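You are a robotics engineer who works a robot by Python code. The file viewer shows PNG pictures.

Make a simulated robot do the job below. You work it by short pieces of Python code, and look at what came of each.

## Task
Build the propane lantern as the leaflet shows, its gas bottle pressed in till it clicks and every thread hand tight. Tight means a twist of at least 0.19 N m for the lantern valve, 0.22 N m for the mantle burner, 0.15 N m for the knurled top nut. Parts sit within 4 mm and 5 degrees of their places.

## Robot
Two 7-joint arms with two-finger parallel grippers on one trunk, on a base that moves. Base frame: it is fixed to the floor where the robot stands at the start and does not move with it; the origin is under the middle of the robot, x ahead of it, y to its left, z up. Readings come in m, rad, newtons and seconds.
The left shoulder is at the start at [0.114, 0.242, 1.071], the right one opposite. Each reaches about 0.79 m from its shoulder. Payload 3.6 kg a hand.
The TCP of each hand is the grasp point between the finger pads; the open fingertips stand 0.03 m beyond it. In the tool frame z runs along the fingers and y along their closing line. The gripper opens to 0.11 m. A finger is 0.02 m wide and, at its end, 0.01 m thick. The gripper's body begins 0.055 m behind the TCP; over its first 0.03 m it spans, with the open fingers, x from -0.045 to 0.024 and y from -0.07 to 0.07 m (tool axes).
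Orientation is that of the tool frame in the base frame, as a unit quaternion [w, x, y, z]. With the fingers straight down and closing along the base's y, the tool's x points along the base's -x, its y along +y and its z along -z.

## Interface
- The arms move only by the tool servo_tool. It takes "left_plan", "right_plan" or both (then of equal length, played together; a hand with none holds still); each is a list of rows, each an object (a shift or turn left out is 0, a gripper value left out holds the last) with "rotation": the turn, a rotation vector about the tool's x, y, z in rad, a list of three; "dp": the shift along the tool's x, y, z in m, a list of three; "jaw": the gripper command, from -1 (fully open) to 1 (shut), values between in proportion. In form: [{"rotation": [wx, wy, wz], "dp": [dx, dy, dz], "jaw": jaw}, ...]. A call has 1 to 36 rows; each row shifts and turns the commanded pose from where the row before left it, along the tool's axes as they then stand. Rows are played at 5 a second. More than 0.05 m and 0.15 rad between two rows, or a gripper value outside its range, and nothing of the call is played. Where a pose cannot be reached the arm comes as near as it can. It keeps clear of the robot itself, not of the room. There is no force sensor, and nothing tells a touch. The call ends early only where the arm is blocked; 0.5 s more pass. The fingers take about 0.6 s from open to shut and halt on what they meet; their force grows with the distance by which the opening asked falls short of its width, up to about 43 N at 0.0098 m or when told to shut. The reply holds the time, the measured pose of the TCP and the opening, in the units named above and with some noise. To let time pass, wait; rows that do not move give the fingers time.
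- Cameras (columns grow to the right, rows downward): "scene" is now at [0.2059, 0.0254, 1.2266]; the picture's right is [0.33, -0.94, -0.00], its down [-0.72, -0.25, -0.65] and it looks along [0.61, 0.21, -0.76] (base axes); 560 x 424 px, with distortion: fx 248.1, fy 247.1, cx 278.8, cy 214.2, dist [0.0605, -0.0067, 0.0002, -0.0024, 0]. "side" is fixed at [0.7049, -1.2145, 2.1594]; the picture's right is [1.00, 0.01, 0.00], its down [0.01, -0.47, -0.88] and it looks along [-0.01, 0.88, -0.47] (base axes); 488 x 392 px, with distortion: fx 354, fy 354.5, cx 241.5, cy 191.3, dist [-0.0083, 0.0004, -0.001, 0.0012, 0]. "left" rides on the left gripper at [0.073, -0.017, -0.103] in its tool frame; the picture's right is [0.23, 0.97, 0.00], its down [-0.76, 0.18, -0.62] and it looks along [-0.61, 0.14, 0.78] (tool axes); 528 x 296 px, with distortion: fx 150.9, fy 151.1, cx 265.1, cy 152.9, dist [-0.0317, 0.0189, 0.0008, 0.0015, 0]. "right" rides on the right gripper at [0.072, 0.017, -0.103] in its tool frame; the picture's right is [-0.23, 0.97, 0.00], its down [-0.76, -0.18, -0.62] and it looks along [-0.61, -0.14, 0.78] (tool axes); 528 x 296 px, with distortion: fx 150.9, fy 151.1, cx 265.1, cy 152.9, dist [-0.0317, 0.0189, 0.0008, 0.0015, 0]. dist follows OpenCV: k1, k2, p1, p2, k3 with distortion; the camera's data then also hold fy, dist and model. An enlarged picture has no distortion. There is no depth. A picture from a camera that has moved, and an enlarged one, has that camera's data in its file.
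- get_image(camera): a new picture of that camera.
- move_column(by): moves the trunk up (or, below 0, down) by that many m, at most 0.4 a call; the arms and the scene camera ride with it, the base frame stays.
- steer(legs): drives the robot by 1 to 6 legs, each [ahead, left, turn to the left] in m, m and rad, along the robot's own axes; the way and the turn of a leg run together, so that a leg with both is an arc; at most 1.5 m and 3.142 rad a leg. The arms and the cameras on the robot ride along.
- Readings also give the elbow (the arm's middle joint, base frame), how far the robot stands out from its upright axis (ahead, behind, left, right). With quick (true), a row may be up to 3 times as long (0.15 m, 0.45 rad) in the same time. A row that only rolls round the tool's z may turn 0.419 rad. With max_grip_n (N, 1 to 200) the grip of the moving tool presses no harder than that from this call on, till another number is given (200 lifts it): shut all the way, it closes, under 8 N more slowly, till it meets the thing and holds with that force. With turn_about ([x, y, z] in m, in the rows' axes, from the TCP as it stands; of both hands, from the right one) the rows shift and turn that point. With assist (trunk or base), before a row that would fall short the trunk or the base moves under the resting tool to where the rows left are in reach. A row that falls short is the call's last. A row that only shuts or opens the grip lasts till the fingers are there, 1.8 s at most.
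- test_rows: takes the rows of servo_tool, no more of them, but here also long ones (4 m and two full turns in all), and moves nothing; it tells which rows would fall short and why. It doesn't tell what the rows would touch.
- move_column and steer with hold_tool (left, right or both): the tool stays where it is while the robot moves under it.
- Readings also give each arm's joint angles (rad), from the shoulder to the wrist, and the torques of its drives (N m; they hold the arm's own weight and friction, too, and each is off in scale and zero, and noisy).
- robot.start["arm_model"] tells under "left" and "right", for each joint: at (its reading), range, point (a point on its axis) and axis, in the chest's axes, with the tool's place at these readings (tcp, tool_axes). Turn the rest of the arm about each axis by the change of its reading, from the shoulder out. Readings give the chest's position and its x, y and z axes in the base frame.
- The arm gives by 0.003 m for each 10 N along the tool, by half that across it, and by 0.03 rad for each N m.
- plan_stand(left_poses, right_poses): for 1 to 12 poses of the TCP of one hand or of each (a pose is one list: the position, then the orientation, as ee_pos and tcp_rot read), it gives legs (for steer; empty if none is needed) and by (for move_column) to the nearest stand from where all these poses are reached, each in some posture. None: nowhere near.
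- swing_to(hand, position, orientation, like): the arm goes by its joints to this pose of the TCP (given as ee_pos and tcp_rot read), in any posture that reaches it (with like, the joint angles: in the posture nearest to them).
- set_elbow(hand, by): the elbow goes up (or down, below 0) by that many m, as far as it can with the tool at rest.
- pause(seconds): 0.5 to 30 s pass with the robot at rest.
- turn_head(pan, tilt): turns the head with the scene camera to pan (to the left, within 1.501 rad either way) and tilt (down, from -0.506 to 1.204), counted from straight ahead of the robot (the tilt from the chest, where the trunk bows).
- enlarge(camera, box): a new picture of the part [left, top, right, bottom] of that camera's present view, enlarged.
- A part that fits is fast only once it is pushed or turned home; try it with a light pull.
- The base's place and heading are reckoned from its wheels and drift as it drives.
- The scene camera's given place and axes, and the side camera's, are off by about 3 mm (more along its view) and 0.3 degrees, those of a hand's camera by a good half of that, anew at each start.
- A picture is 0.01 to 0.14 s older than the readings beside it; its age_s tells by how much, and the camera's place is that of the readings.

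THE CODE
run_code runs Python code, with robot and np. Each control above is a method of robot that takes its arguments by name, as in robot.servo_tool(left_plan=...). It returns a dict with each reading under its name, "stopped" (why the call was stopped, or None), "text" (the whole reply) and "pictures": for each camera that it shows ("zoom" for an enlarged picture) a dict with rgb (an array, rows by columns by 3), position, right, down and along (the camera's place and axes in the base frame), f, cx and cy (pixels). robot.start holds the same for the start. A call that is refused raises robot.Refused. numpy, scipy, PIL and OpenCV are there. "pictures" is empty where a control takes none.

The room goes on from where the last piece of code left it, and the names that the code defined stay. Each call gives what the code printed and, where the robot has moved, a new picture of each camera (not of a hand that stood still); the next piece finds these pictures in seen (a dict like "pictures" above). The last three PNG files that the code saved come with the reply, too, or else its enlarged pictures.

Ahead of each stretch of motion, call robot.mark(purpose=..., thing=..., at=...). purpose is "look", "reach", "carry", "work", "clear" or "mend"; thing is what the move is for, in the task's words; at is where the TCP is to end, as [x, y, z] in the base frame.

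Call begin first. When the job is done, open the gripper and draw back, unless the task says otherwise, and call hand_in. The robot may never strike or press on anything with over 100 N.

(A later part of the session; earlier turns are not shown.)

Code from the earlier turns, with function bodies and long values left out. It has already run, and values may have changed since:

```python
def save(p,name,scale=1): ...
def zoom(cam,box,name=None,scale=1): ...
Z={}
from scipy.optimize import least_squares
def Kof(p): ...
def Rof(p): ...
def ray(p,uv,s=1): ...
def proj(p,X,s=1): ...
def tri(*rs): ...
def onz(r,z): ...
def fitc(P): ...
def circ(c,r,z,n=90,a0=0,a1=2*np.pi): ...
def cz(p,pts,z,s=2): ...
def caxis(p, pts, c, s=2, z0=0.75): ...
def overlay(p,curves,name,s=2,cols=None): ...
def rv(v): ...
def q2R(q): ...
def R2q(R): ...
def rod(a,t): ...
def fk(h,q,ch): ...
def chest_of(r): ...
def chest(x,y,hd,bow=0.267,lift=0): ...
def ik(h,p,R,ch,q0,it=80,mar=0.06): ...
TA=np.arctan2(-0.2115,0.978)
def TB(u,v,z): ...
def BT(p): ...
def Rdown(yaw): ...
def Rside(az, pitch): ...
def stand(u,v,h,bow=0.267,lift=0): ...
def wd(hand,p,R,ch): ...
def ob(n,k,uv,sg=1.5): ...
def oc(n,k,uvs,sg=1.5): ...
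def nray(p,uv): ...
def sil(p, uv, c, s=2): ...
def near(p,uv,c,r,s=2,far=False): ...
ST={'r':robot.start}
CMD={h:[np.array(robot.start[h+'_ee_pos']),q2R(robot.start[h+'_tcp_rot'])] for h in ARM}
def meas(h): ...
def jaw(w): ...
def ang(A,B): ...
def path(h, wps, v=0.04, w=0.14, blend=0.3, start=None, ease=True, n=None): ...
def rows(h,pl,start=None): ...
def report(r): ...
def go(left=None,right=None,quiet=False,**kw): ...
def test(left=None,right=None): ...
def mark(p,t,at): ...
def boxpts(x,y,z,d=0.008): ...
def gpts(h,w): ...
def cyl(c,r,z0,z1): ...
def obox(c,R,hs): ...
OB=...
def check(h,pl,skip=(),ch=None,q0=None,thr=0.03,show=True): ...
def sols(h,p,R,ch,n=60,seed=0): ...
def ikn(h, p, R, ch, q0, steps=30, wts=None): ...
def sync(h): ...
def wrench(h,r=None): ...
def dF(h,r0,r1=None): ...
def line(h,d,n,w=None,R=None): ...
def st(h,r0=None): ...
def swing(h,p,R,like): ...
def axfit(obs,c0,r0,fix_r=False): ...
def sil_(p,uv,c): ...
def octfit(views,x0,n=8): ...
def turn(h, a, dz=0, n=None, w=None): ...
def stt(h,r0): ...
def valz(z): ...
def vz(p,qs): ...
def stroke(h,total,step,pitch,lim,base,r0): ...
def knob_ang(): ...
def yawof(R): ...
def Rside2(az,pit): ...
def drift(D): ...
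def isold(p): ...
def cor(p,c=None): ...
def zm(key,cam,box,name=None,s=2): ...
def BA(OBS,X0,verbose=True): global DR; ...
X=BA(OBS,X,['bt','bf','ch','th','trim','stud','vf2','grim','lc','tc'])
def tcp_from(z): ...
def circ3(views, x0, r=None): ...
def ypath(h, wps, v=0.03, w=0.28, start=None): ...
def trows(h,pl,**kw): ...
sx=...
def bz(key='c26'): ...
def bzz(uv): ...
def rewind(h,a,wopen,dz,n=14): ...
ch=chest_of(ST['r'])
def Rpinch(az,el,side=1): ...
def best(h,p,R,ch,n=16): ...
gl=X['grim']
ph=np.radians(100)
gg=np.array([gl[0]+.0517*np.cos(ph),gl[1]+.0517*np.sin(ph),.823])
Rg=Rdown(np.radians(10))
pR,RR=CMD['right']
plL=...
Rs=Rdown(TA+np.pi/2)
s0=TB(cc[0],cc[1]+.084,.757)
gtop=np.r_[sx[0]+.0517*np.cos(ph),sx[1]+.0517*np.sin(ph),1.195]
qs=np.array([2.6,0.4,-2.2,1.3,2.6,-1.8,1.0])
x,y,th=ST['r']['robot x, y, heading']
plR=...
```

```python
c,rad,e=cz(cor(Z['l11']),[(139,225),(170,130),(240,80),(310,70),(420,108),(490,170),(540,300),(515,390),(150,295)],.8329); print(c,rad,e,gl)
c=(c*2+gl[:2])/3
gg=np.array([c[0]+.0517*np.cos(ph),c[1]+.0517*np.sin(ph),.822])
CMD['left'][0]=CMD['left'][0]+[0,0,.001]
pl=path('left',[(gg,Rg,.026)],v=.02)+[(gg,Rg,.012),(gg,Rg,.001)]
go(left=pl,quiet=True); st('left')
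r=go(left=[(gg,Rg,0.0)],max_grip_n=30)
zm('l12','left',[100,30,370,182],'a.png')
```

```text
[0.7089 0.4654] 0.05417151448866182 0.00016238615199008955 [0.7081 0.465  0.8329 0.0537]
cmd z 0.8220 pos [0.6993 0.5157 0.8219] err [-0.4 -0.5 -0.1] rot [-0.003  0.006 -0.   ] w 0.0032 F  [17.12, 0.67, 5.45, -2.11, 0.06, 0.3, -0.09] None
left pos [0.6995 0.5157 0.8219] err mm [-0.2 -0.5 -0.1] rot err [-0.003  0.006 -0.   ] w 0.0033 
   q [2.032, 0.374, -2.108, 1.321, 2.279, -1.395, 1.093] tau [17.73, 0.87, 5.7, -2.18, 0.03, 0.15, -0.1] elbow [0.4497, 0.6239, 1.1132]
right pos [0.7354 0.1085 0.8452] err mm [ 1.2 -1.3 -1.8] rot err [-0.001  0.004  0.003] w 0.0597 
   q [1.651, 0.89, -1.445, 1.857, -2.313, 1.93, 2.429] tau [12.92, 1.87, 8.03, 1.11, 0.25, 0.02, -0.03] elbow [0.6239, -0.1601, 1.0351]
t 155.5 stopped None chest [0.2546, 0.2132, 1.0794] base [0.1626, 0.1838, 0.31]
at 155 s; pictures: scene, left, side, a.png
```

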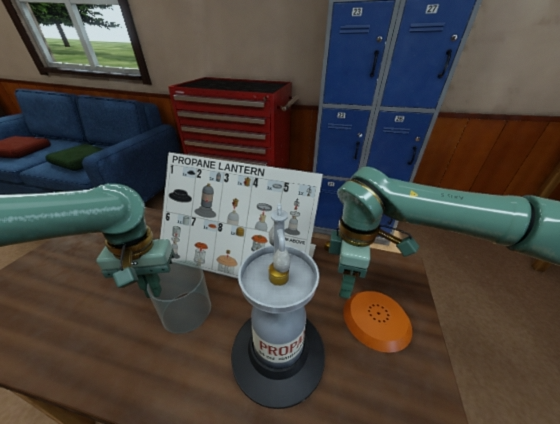

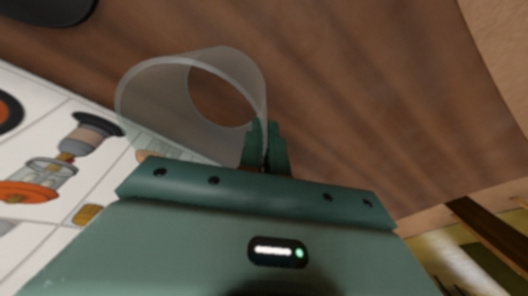

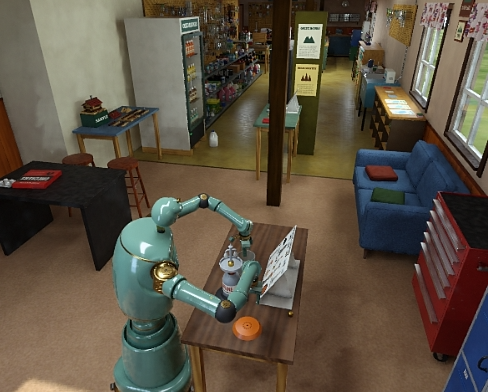

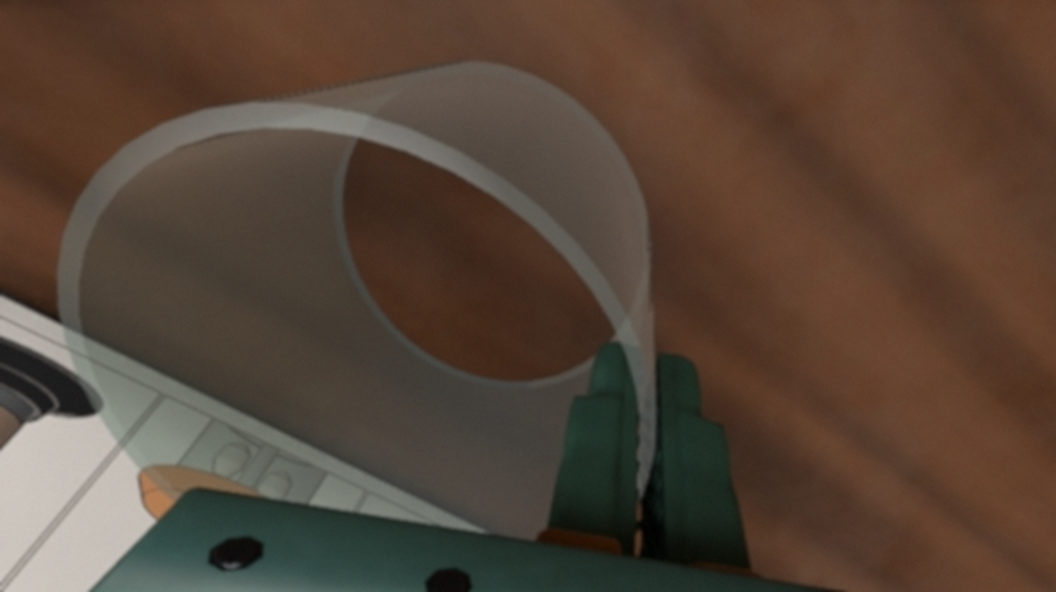

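```python
off=np.array([.0517*np.cos(ph),.0517*np.sin(ph),0])
mark('carry','glass globe',np.r_[sx[:2],1.045]+off)
pl=path('left',[(gg+[-.003,-.003,.06],Rg),(np.array([.665,.41,1.06])+off,Rg)],v=.04)
check('left',pl,skip=['globe']); go(left=pl,quiet=True); st('left')
r=robot.move_column(by=0.13); ST['r']=r; sync('left'); sync('right'); report(r); print(r['chest axes'],r['trunk travel left (down, up)'])
zm('l12','left',[100,30,370,182],'a.png')
```

```text
left 9 rows; ik err 0.0002 q end [ 2.52  0.35 -2.03  1.43  2.8  -1.82  1.33] elbow [0.403  0.602  1.2511] 
  near: {}
cmd z 1.0600 pos [0.6573 0.4608 1.0615] err [ 1.3 -0.1  1.5] rot [ 0.006  0.003 -0.002] w 0.0034 F  [14.8, 0.61, 5.52, -4.18, -0.01, 0.24, -0.13] None
left pos [0.658  0.4626 1.1898] err mm [0. 0. 0.] rot err [0. 0. 0.] w 0.0034 
   q [2.197, 0.295, -1.84, 1.166, 2.724, -2.032, 1.367] tau [17.41, 0.79, 5.74, -3.49, 0.19, 0.1, -0.07] elbow [0.3956, 0.5794, 1.3398]
right pos [0.7347 0.1099 0.9736] err mm [0. 0. 0.] rot err [0. 0. 0.] w 0.0597 
   q [1.48, 0.778, -1.375, 1.635, -2.379, 1.979, 2.283] tau [15.42, 1.99, 7.52, 1.81, 0.36, 0.13, 0.03] elbow [0.5883, -0.1431, 1.1517]
t 159.8 stopped None chest [0.2103, 0.1981, 1.2067] base [0.1626, 0.1838, 0.31]
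[[0.9426, 0.3057, -0.1344], [-0.3085, 0.9512, 0.0001], [0.1279, 0.0414, 0.9909]] [-0.319, 0.444]
at 160 s; pictures: scene, right, left, side, a.png
```

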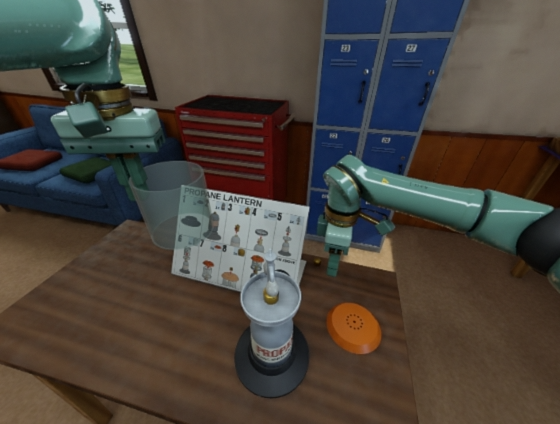

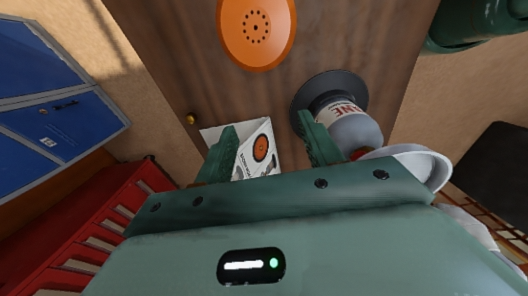

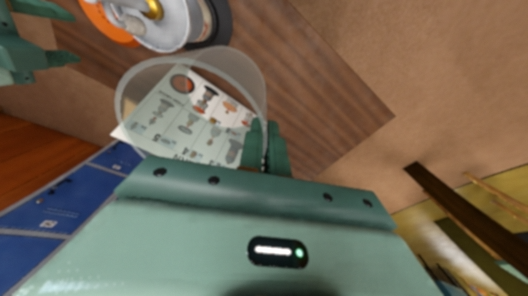

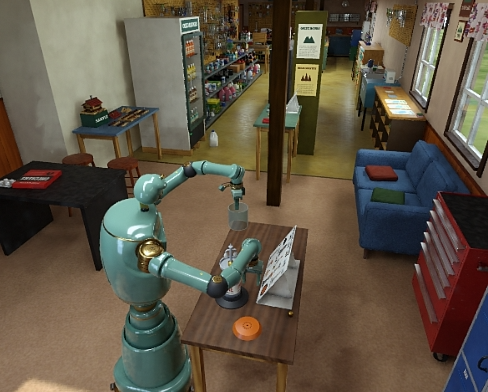

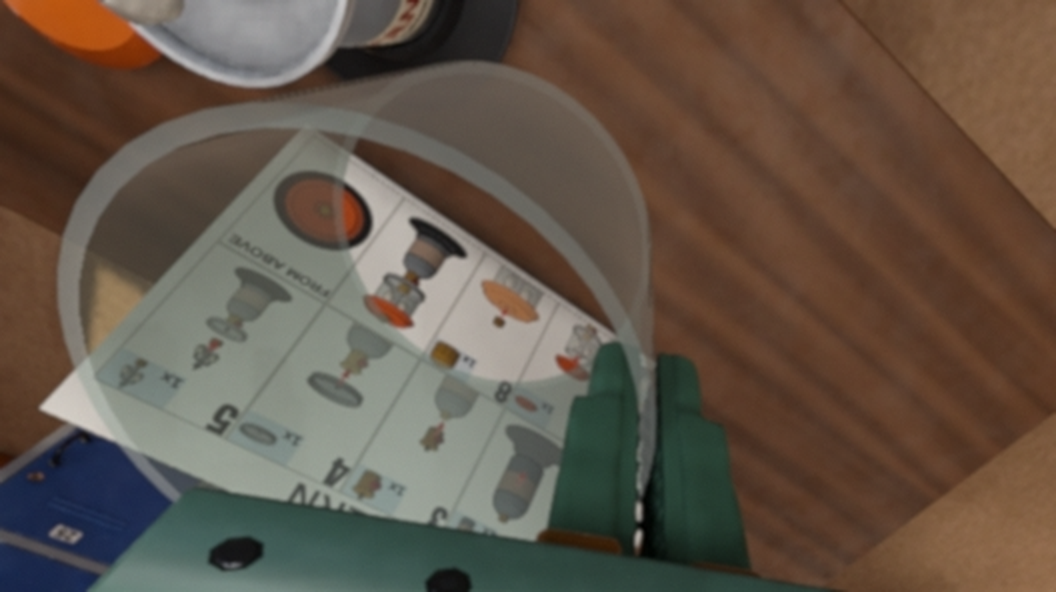

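```python
p,R=meas('left')
ct,rt,e=cz(cor(Z['l12']),[(57,280),(85,190),(150,128),(260,99),(380,118),(480,165),(560,228),(130,450)],p[2]+.011); print('top',ct,rt,e,R.T@(np.r_[ct,p[2]+.011]-p))
def fitfixed(P,r,c0): return least_squares(lambda c: np.linalg.norm(P[:,:2]-c,axis=1)-r,c0).x
Pb=np.array([onz(ray(cor(Z['l12']),q,2),p[2]-.100) for q in [(480,61),(530,72),(580,103),(625,160),(333,195),(345,265),(420,362),(510,391)]]); print('bot',fitc(Pb)); cb=fitfixed(Pb,.054,ct); gb_t=R.T@(np.r_[cb,p[2]-.1]-p); print(gb_t)
tgt=np.r_[sx[:2],1.093]-Rg@gb_t; print(tgt)
pl=path('left',[(tgt+[0,0,.002],Rg)],v=.03); check('left',pl,skip=['globe'])
trows('left',pl+[(tgt-[0,0,.04],Rg,0),(tgt-[0,0,.15],Rg,0)])
```

```text
top [0.6643 0.409 ] 0.051369828361839044 0.00014258379180380793 [ 0.0031 -0.0539 -0.011 ]
bot (array([0.6677, 0.4102]), np.float64(0.05381815611323977), np.float64(0.00046920573605314426))
[-0.0004 -0.0532  0.1   ]
[0.6208 0.2977 1.193 ]
left 8 rows; ik err 0.0001 q end [ 2.29  0.03 -1.8   1.26  2.8  -1.92  1.64] elbow [0.4124 0.4981 1.3664] 
  near: {}
10 every row is in reach
at 160 s; pictures: scene, side
```

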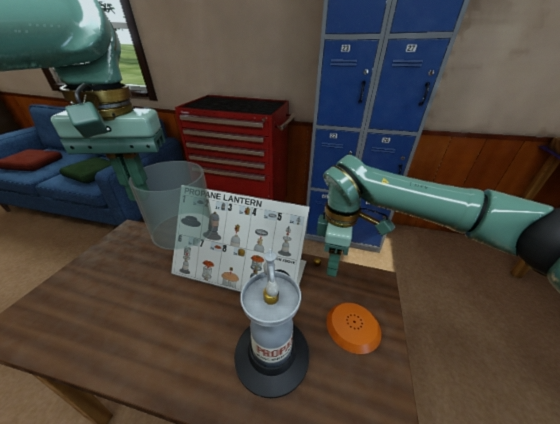

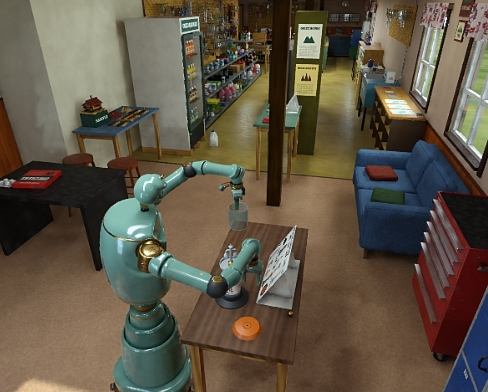

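```python
Rg2=rv(Rg[:,0]*-0.02)@Rg   # take out the slight droop
tgt=np.r_[sx[:2],1.093]-Rg2@gb_t; print(tgt,Rg2@(np.array([-.0005,-.0558,-.006])-gb_t))
pl=path('left',[(tgt+[0,0.01,.004],Rg2),(tgt+[0,0,-.002],Rg2,None,.6),(tgt-[0,0,.035],Rg2,None,.6)],v=.03)
r=go(left=pl)
zm('l13','left',[100,30,370,182],'a.png'); zm('c28','scene',[215,195,330,335],'b.png'); zm('s14','side',[212,215,254,278],'c.png')
```

```text
[0.6211 0.2958 1.1941] [ 0.0009 -0.0046  0.1059]
left pos [0.619  0.2938 1.1595] err mm [-2.1 -2.   0.4] rot err [ 0.002 -0.002 -0.   ] w 0.0034 
   q [2.232, 0.026, -1.824, 1.328, 2.707, -1.831, 1.649] tau [15.19, 4.53, 5.76, -3.63, 0.01, 0.22, -0.13] elbow [0.4204, 0.4997, 1.3518]
right pos [0.7327 0.1096 0.9751] err mm [-2.  -0.3  1.5] rot err [0. 0. 0.] w 0.0597 
   q [1.482, 0.778, -1.375, 1.635, -2.379, 1.979, 2.283] tau [14.99, 1.85, 7.26, 1.42, 0.22, 0.11, -0.01] elbow [0.5889, -0.1401, 1.153]
t 162.2 stopped None chest [0.2093, 0.1986, 1.2084] base [0.1626, 0.1838, 0.31]
at 162 s; pictures: scene, left, side, a.png, b.png, c.png
```

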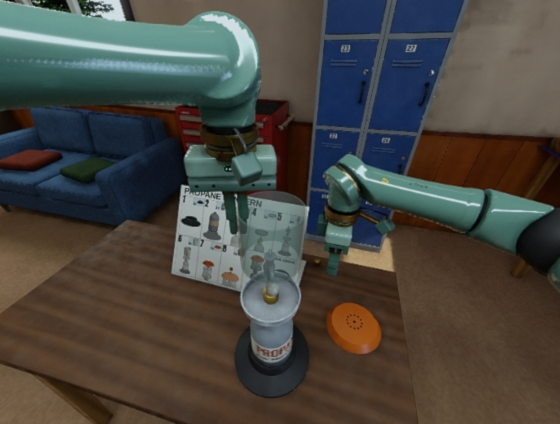

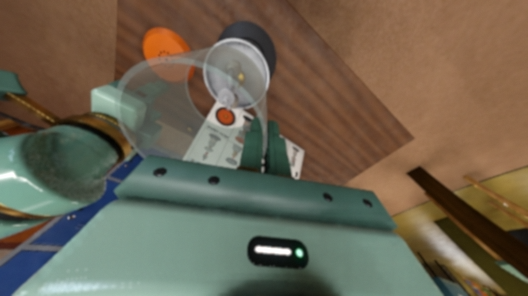

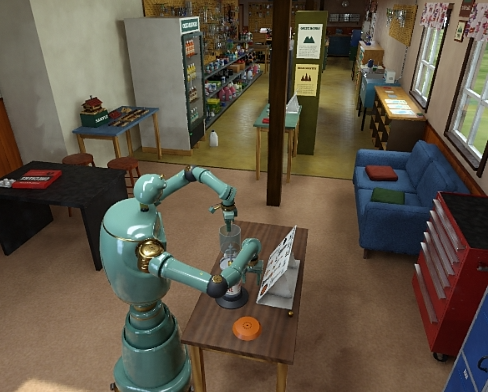

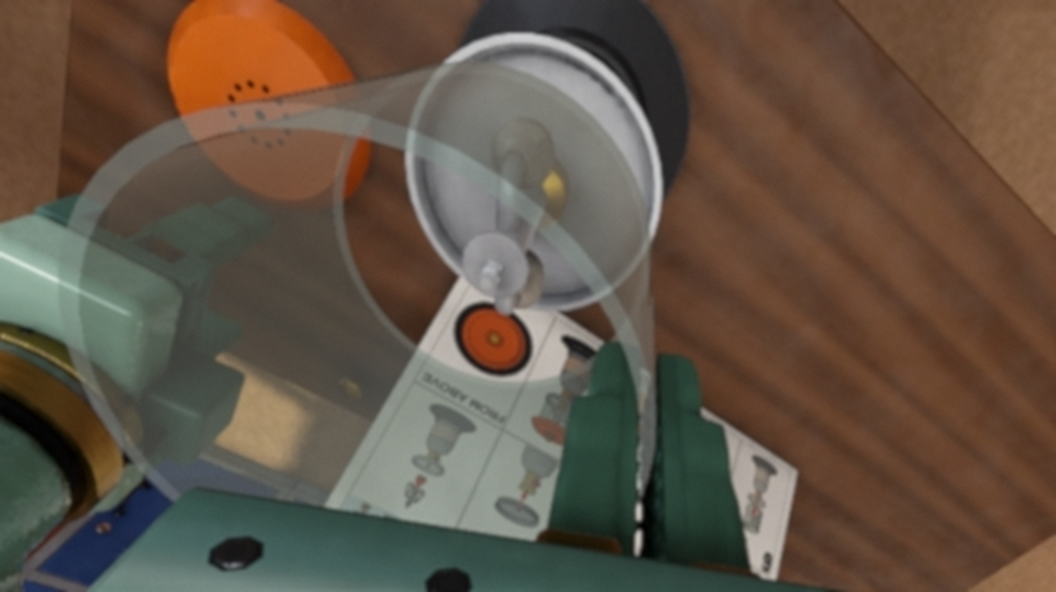

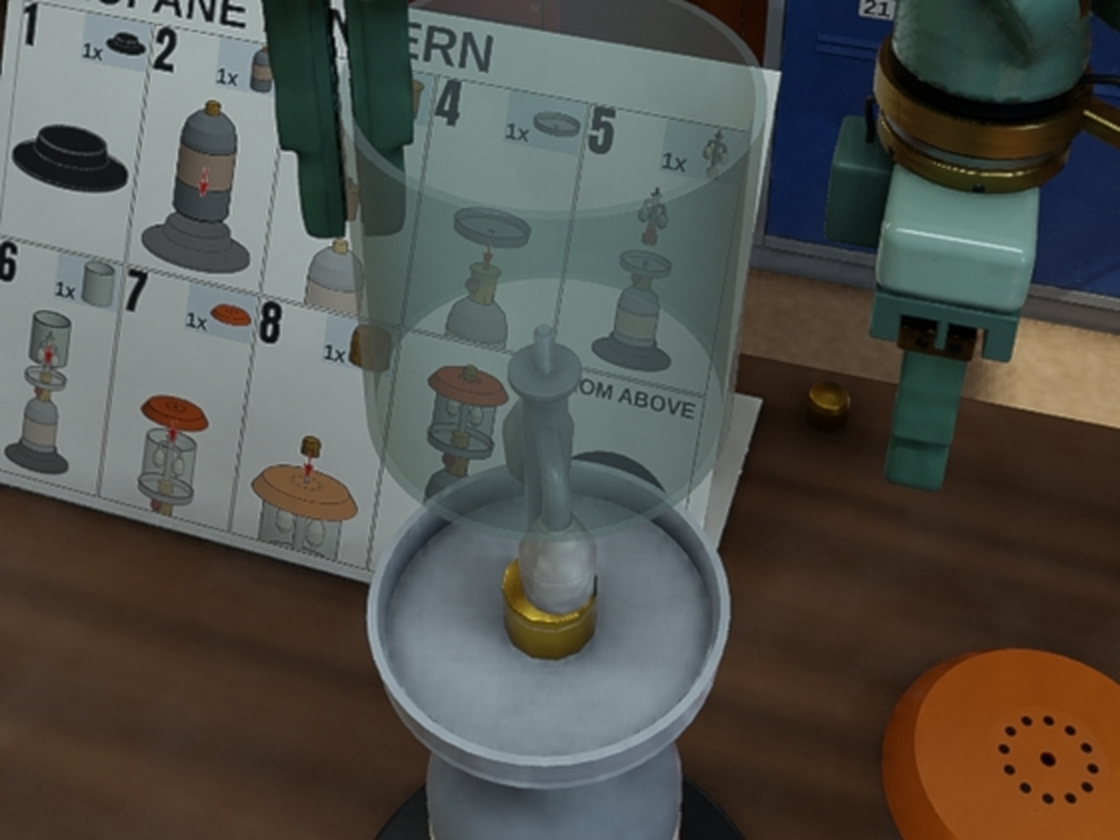

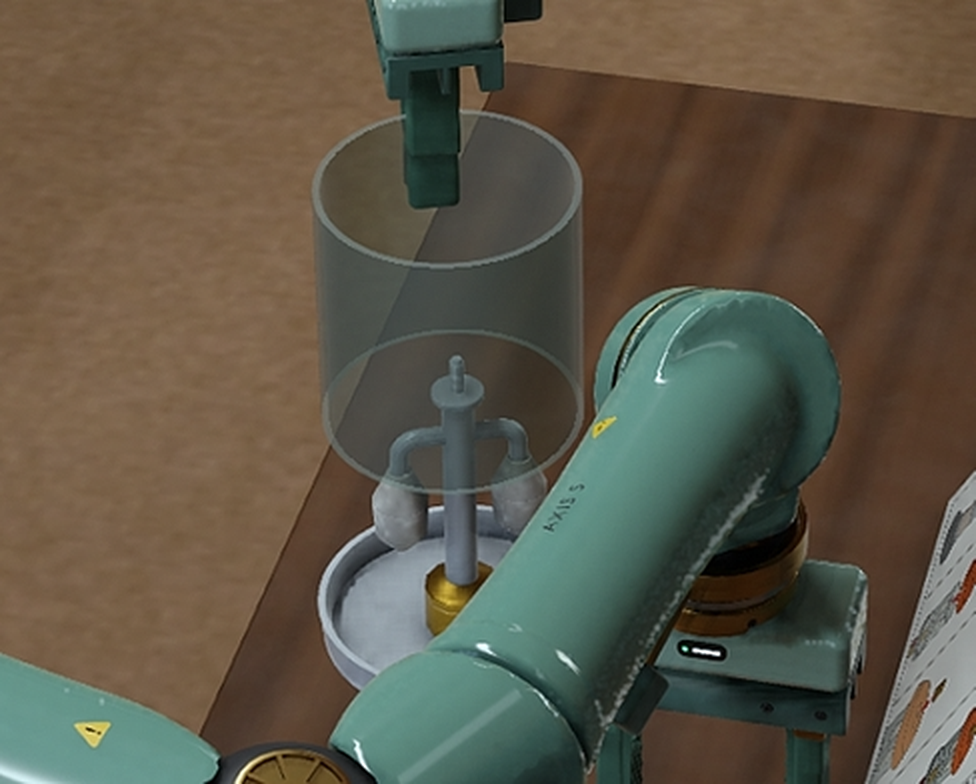

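```python
bt2=tri(ray(cor(Z['c28']),(544,329),2),ray(cor(Z['s14']),(457,360),2),ray(cor(Z['l13']),(487,278),2)); print('stud',bt2)
ax=bt2[0]
print([sil(Z['c28'],q,ax) for q in [(350,130),(364,400),(768,110),(728,400)]],[sil(Z['s14'],q,ax) for q in [(312,190),(321,412),(583,190),(586,410)]])
print('tray',[sil(Z['c28'],q,ax) for q in [(367,610),(731,608)]],[sil(Z['s14'],q,ax) for q in [(317,597)]])
```

```text
stud (array([0.6293, 0.246 , 1.0795]), [0.0014, 0.0005, 0.0017])
[array([-0.0474,  1.1585]), array([-0.0522,  1.0637]), array([0.0591, 1.1642]), array([0.0547, 1.0596])] [array([-0.0559,  1.166 ]), array([-0.0558,  1.0563]), array([0.0522, 1.1625]), array([0.0531, 1.0536])]
tray [array([-0.0595,  0.9707]), array([0.0608, 0.965 ])] [array([-0.0605,  0.9604])]
at 162 s; pictures: none, as the robot has not moved
```

```python
p,R=meas('left'); sync('left'); bc_=p+R@(gb_t+[0,0,.002]); Rg3=rv([-.045,.005,0])@R
p2=bc_+[.0014,.0008,-.004]-Rg3@(gb_t+[0,0,.002])
go(left=line('left',p2-p,2,R=Rg3),quiet=True); st('left')
r=robot.move_column(by=-0.09); ST['r']=r; sync('left'); sync('right'); report(r); print(r['trunk travel left (down, up)'])
zm('l13','left',[100,30,370,182],'a.png'); zm('c28','scene',[215,195,330,335],'b.png'); zm('s14','side',[212,228,254,285],'c.png')
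```

```text
cmd z 1.1532 pos [0.6216 0.2994 1.1545] err [0.7 0.2 1.3] rot [0.002 0.005 0.002] w 0.0034 F  [14.84, 3.21, 5.81, -4.05, 0.1, 0.11, -0.17] None
left pos [0.6207 0.2984 1.0648] err mm [0. 0. 0.] rot err [0. 0. 0.] w 0.0034 
   q [2.29, 0.103, -1.756, 1.482, 2.66, -1.794, 1.733] tau [14.11, 3.67, 5.89, -3.49, 0.0, 0.26, -0.16] elbow [0.4456, 0.5315, 1.2552]
right pos [0.733  0.1096 0.8877] err mm [0. 0. 0.] rot err [0. 0. 0.] w 0.0597 
   q [1.491, 0.834, -1.288, 1.773, -2.442, 2.054, 2.309] tau [13.56, 1.55, 7.28, 1.51, 0.29, 0.0, -0.05] elbow [0.6122, -0.1506, 1.0529]
t 164.7 stopped None chest [0.238, 0.207, 1.1199] base [0.1625, 0.1838, 0.31]
[-0.229, 0.534]
at 165 s; pictures: scene, right, left, side, a.png, b.png, c.png
```

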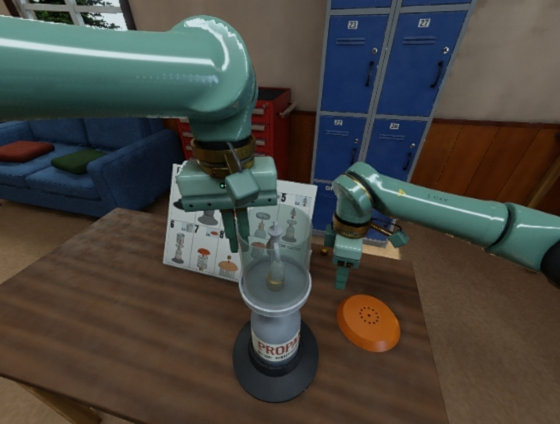

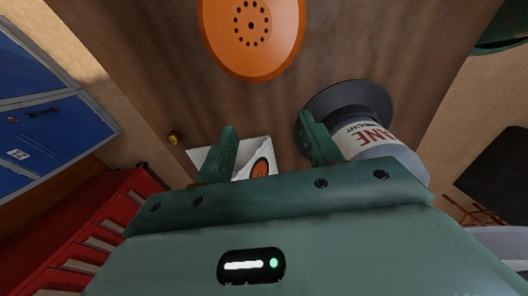

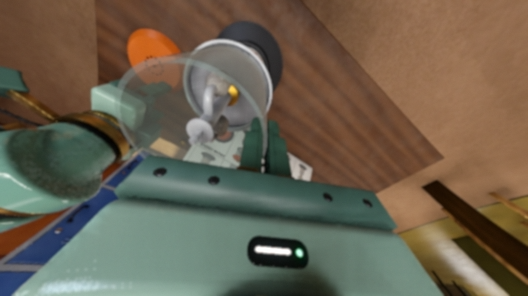

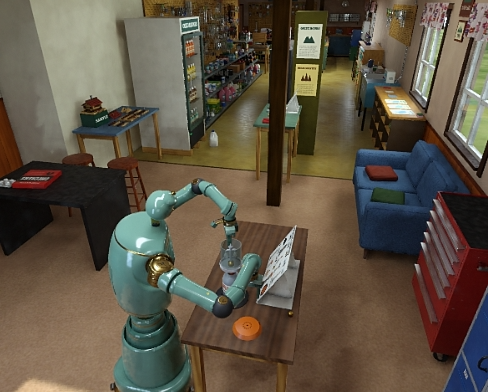

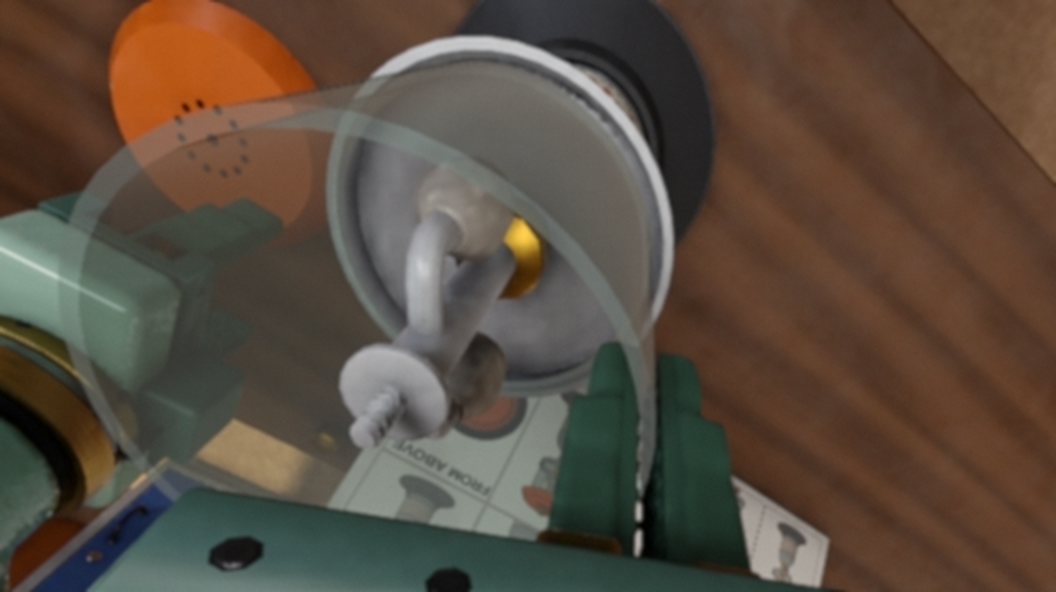

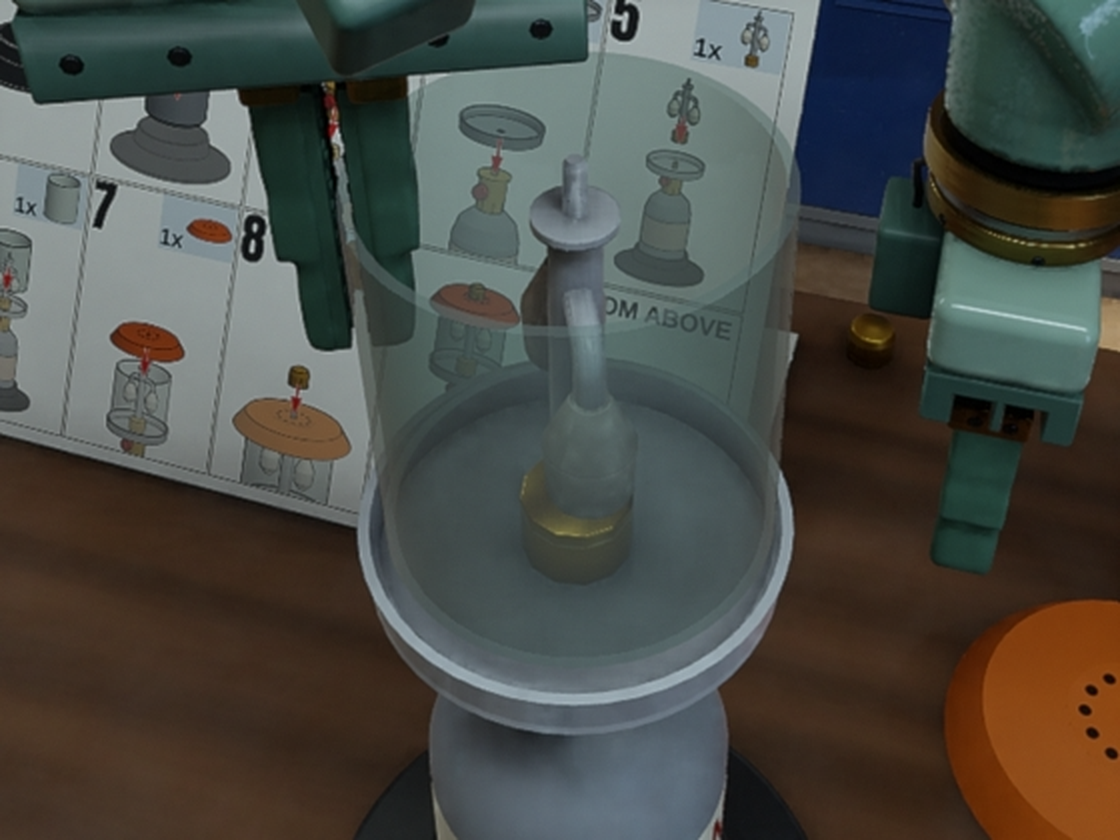

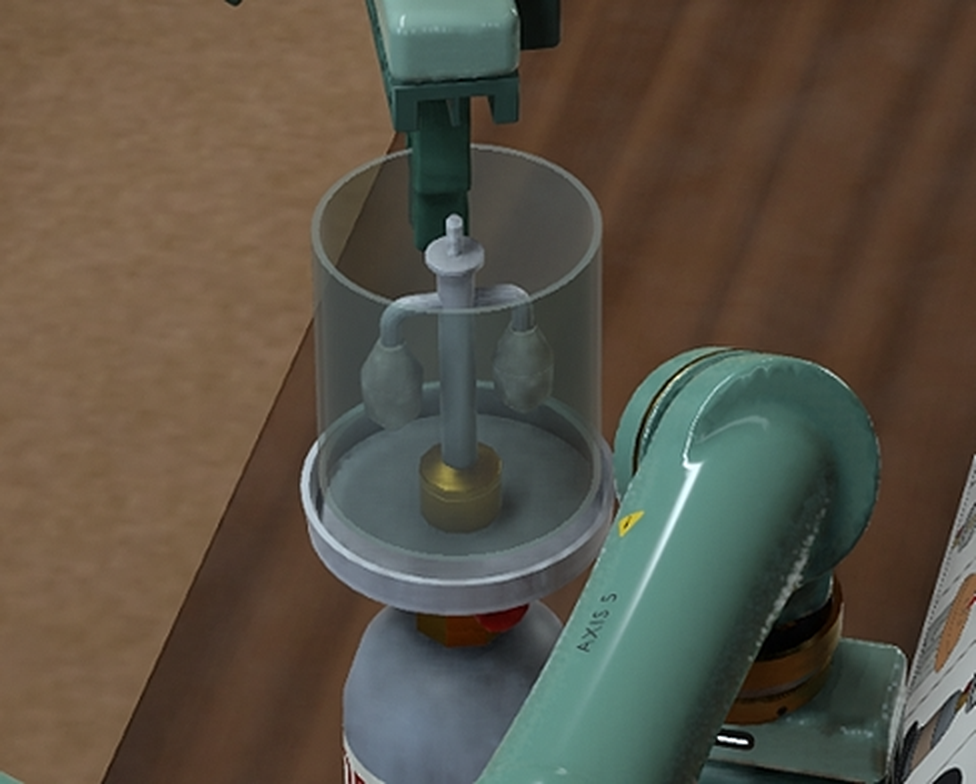

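```python
rl=ST['r']
go(left=path('left',[(CMD['left'][0]-[0,0,.016],)],v=.006),quiet=True); st('left',rl)
for i in range(4):
    if dF('left',rl)[2]<-2.5: break
    go(left=line('left',[0,0,-.002],1),quiet=True); st('left',rl)
zm('c28','scene',[215,195,330,335],'b.png'); zm('s14','side',[212,228,254,285],'c.png')
```

```text
cmd z 1.0488 pos [0.6219 0.299  1.0487] err [ 1.2  0.6 -0.1] rot [-0.     0.002 -0.   ] w 0.0034 F [-1.7  0.4  2.5] [15.12, 3.54, 6.61, -3.22, 0.19, 0.15, -0.17] None
cmd z 1.0468 pos [0.6222 0.299  1.0474] err [1.5 0.6 0.6] rot [0. 0. 0.] w 0.0034 F [-0.5  0.  -1. ] [13.76, 3.43, 5.69, -2.93, 0.01, 0.25, -0.09] None
cmd z 1.0448 pos [0.6223 0.2991 1.0473] err [1.6 0.7 2.5] rot [-0.002 -0.002  0.   ] w 0.0034 F [ 0.4 -0.8 -6.5] [11.76, 2.4, 4.46, -2.39, -0.09, 0.32, -0.12] None
at 167 s; pictures: scene, left, side, b.png, c.png
```

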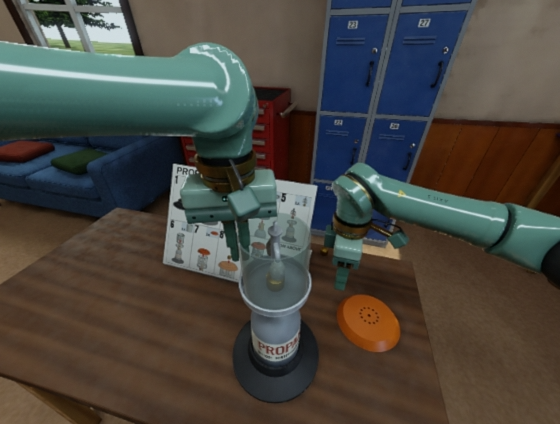

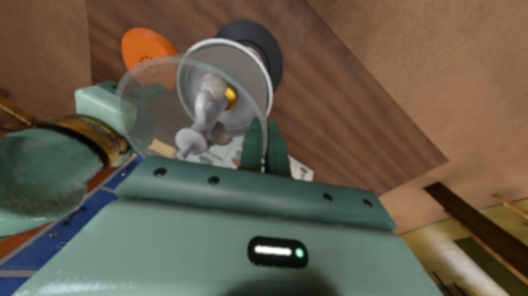

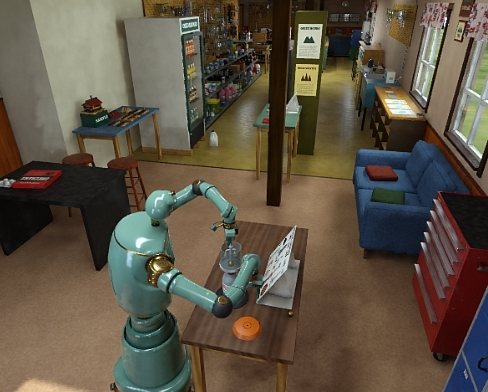

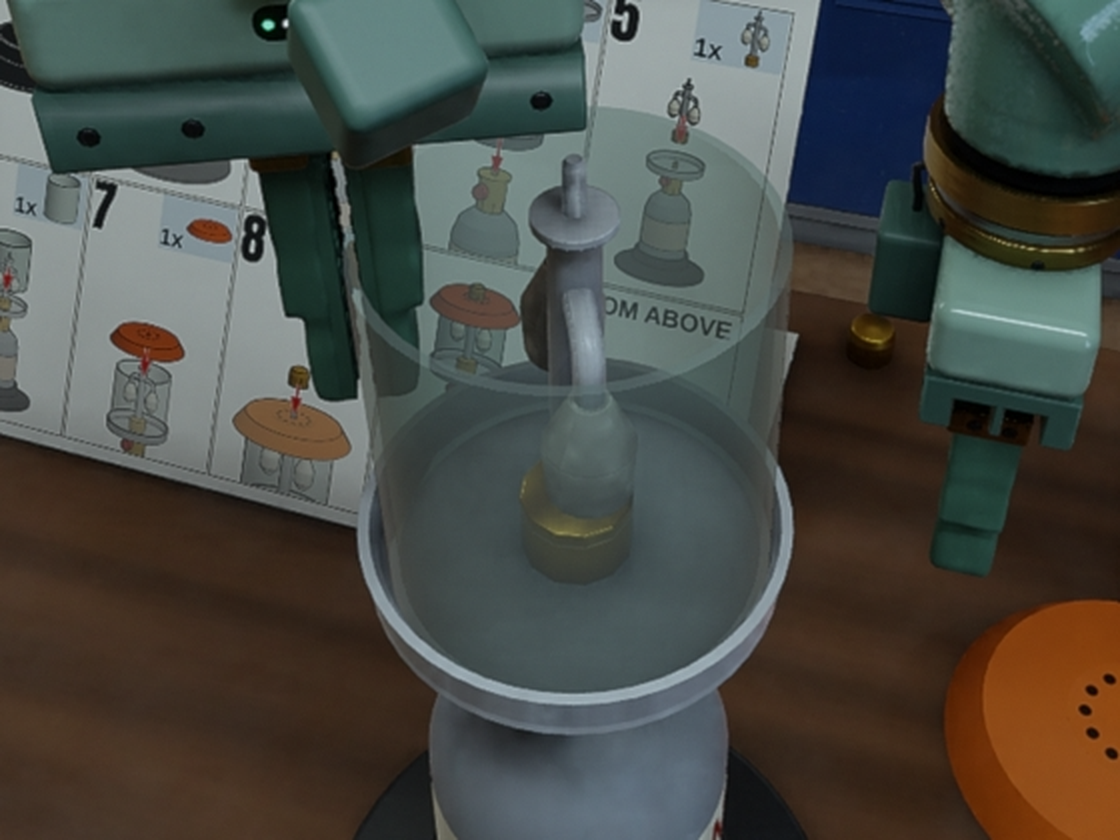

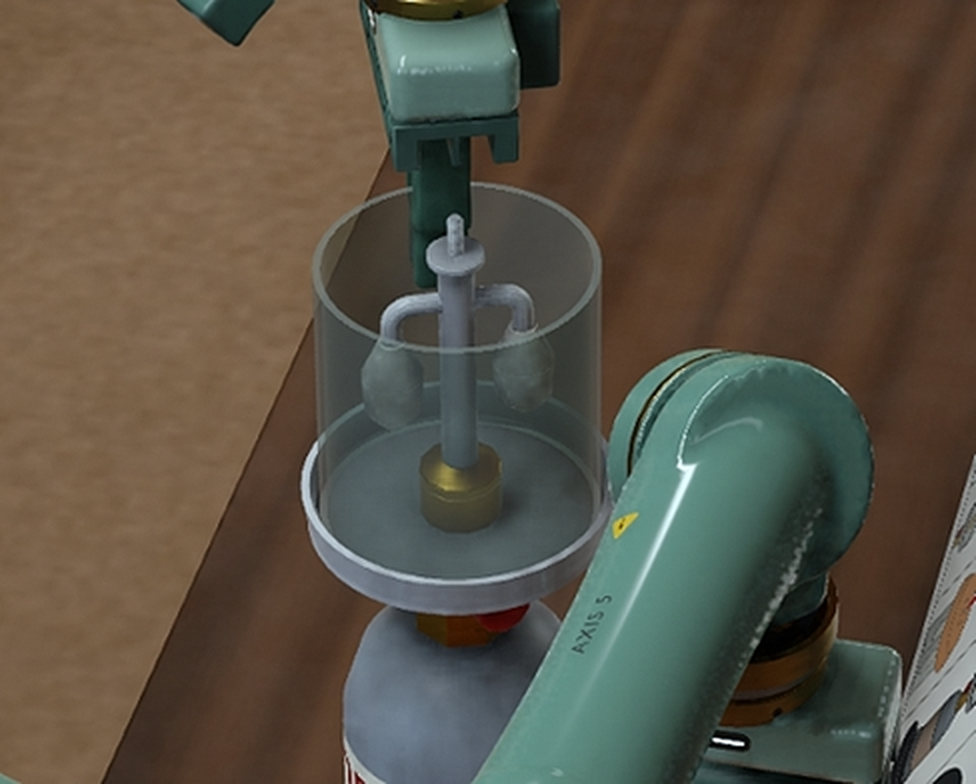

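```python
p,R=CMD['left']; p=p+[0,0,.002]
plL=[(p,R,0.018)]+path('left',[(p+[0,0,.058],R,.02),(np.array([.615,.385,1.105]),Rdown(np.radians(20)),.03)],start=(p,R,.018),v=.022)
OB['globe']=cyl(sx,.054,.944,1.055)
check('left',plL,skip=['globe'])
mark('clear','glass globe',plL[-1][0])
r=go(left=plL,max_grip_n=200)
zm('l14','left',[0,0,264,148],'a.png'); zm('c29','scene',[215,195,330,335],'b.png'); zm('r26','right',[100,0,400,168],'c.png')
ch=chest_of(ST['r'])
for u in [.18,.24,.3]:
    for a in [65,75,90]:
        R=Rpinch(TA+np.radians(a),np.radians(20),1); c=TB(u,.022,.736); p=c-0.066*np.array([np.cos(TA+np.radians(a)),np.sin(TA+np.radians(a)),0])
        o=[]
        for pp in [p,p-.05*R[:,2]]:
            q,e=ikn('right',pp,R,ch,[-.3,.76,.1,1.3,-.5,1.6,1.8]); o.append('%s %.3f'%(np.round(q,2),e))
        print(u,a,round(wd('right',p,R,ch),3),*o)
```

```text
left 10 rows; ik err 0.0001 q end [ 2.4   0.3  -1.81  1.53  2.76 -1.9   1.8 ] elbow [0.4045 0.5834 1.2812] 
  near: {('fing', 'burner'): (-0.0039, 0), ('fing', 'burnertop'): (0.0155, 2), ('fing', 'burnerstud'): (0.0224, 2), ('body', 'burnerstud'): (0.0239, 0)}
left pos [0.6166 0.3858 1.1036] err mm [ 1.6  0.8 -1.4] rot err [-0.001  0.006 -0.005] w 0.0293 
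   q [2.395, 0.3, -1.817, 1.529, 2.756, -1.894, 1.789] tau [14.57, 1.19, 5.5, -3.94, 0.13, 0.05, -0.09] elbow [0.4046, 0.5845, 1.2788]
right pos [0.7339 0.1102 0.8863] err mm [ 0.9  0.6 -1.4] rot err [ 0.002 -0.009 -0.001] w 0.0597 
   q [1.489, 0.836, -1.288, 1.78, -2.445, 2.051, 2.314] tau [14.28, 1.89, 7.62, 1.64, 0.24, 0.05, -0.02] elbow [0.6075, -0.1517, 1.0487]
t 169.3 stopped None chest [0.239, 0.208, 1.1188] base [0.1626, 0.1838, 0.31]
0.18 65 0.506 [-0.5   0.6   0.08  1.34 -0.57  1.73  1.6 ] 0.000 [-0.49  0.61  0.07  1.15 -0.68  1.98  1.47] 0.000
0.18 75 0.525 [-0.4   0.7   0.01  1.22 -0.69  1.9   1.59] 0.000 [-0.35  0.71 -0.03  0.99 -0.84  2.2   1.42] 0.000
0.18 90 0.553 [-0.17  0.81 -0.18  1.02 -0.94  2.22  1.51] 0.000 [ 0.01  0.84 -0.46  0.65 -1.21  2.73  1.03] 0.000
0.24 65 0.526 [-0.34  0.66  0.06  1.22 -0.55  1.72  1.68] 0.000 [-0.32  0.66  0.04  1.03 -0.66  1.97  1.56] 0.000
0.24 75 0.548 [-0.2   0.74 -0.05  1.05 -0.7   1.94  1.66] 0.000 [-0.12  0.75 -0.11  0.79 -0.88  2.27  1.46] 0.000
0.24 90 0.582 [ 0.12  0.81 -0.32  0.73 -1.05  2.41  1.45] 0.000 [ 0.25  0.82 -0.57  0.42 -1.3   2.86  1.01] 0.013
0.3 65 0.551 [-0.13  0.7  -0.01  1.03 -0.57  1.75  1.74] 0.000 [-0.1   0.71 -0.03  0.82 -0.69  2.02  1.61] 0.000
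0.3 75 0.577 [ 0.07  0.76 -0.16  0.79 -0.78  2.06  1.67] 0.000 [ 0.31  0.73 -0.39  0.27 -1.17  2.7   1.19] 0.000
0.3 90 0.615 [ 0.52  0.75 -0.69  0.24 -1.31  2.86  1.1 ] 0.010 [ 0.37  0.8  -0.23  0.33 -1.42  2.62  1.37] 0.044
at 169 s; pictures: scene, left, side, a.png, b.png, c.png
```

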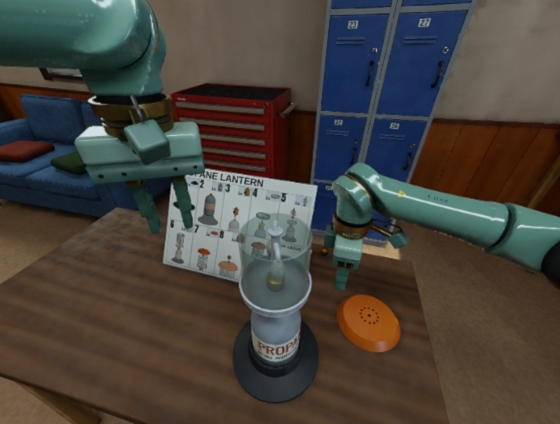

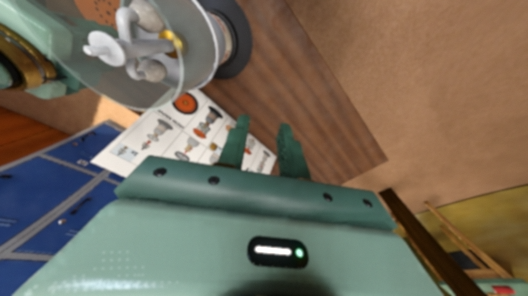

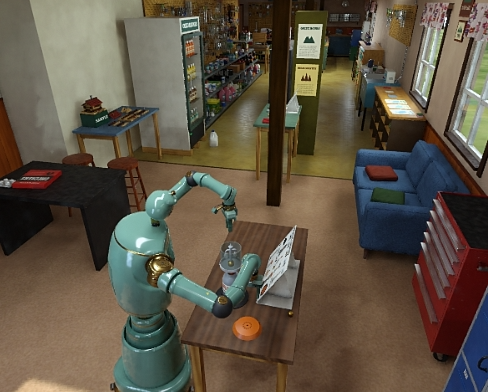

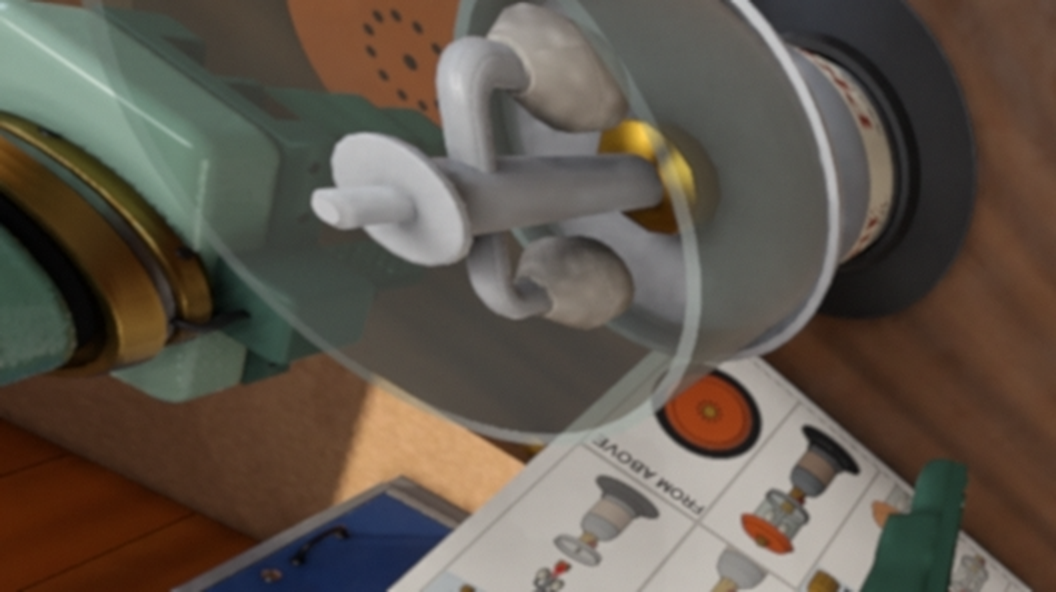

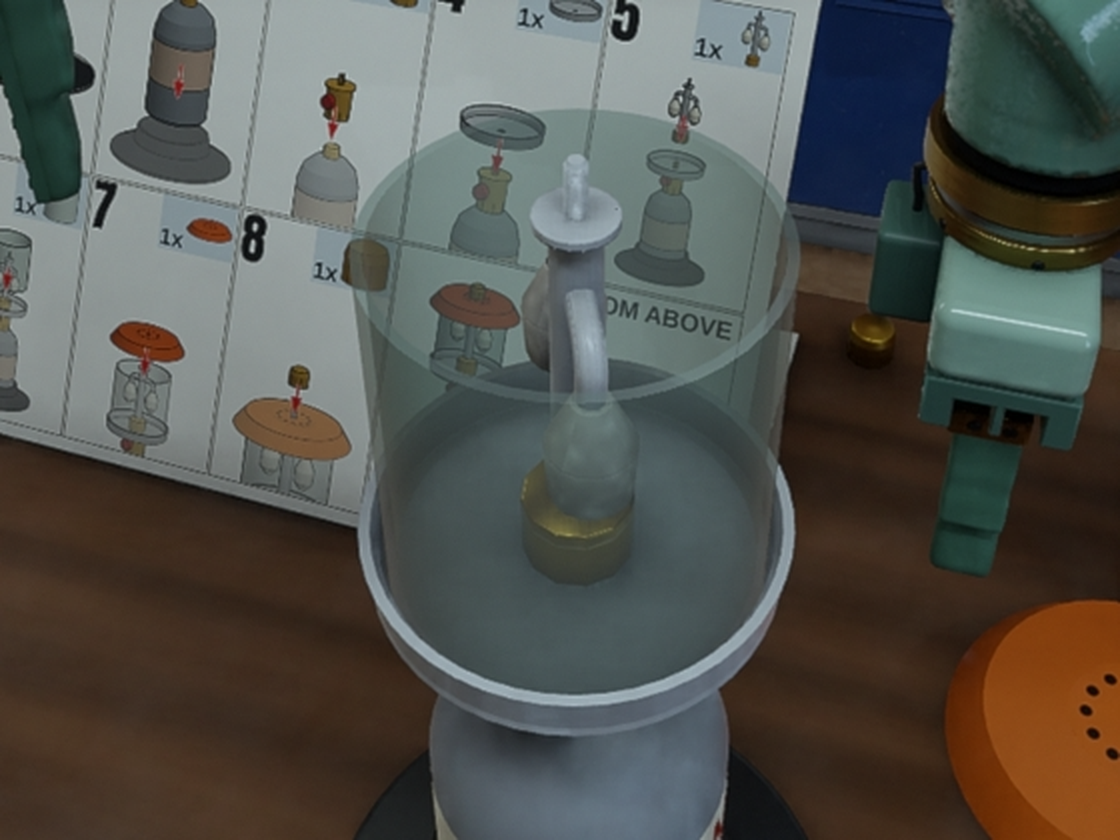

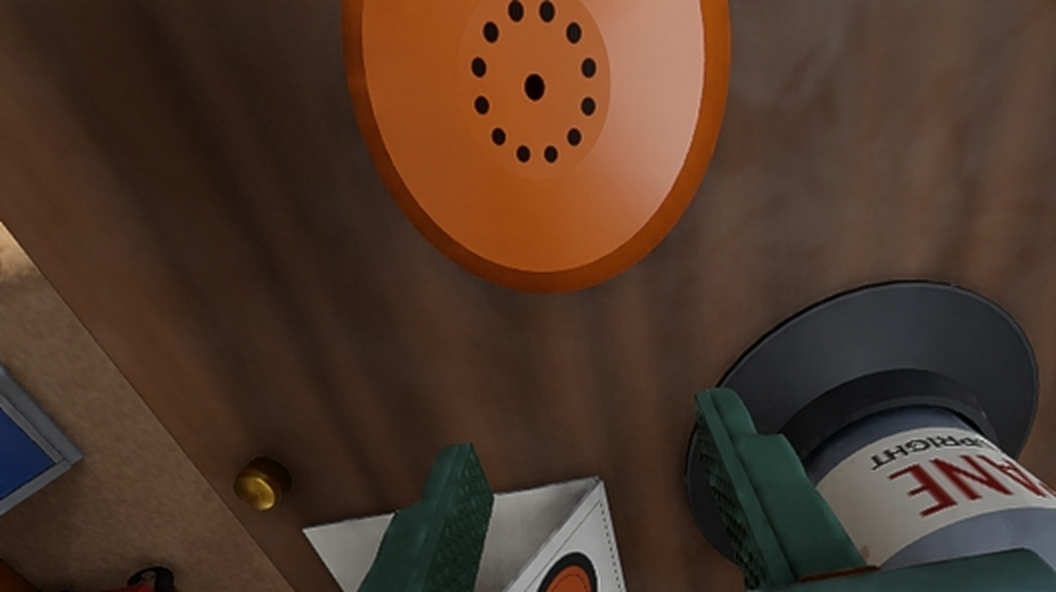

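```python
ZT=0.722
print([BT(onz(ray(cor(Z['c18']),q,2),ZT)) for q in [(908,215),(985,530),(1057,835)]])
print([BT(onz(ray(cor(Z['r15']),q,2),ZT)) for q in [(1053,15),(1000,270),(950,520)]])
print([BT(onz(ray(cor(Z['r16']),q,2),ZT)) for q in [(788,10),(880,250),(975,497)]])
print('cap',onz(ray(cor(Z['r26']),(534,87),2),.7428),X['ch'])
zm('c30','scene',[320,270,460,424],'a.png')
```

```text
[array([0.541 , 0.0013, 0.722 ]), array([0.374 , 0.0012, 0.722 ]), array([0.2606, 0.0018, 0.722 ])]
[array([0.4583, 0.0011, 0.722 ]), array([0.3813, 0.0012, 0.722 ]), array([0.2591, 0.0003, 0.722 ])]
[array([ 0.4971, -0.0006,  0.722 ]), array([ 0.4339, -0.0004,  0.722 ]), array([ 0.3246, -0.0002,  0.722 ])]
cap [0.716  0.0268 0.7428] [0.7165 0.0277 0.7428]
at 169 s; pictures: a.png
```

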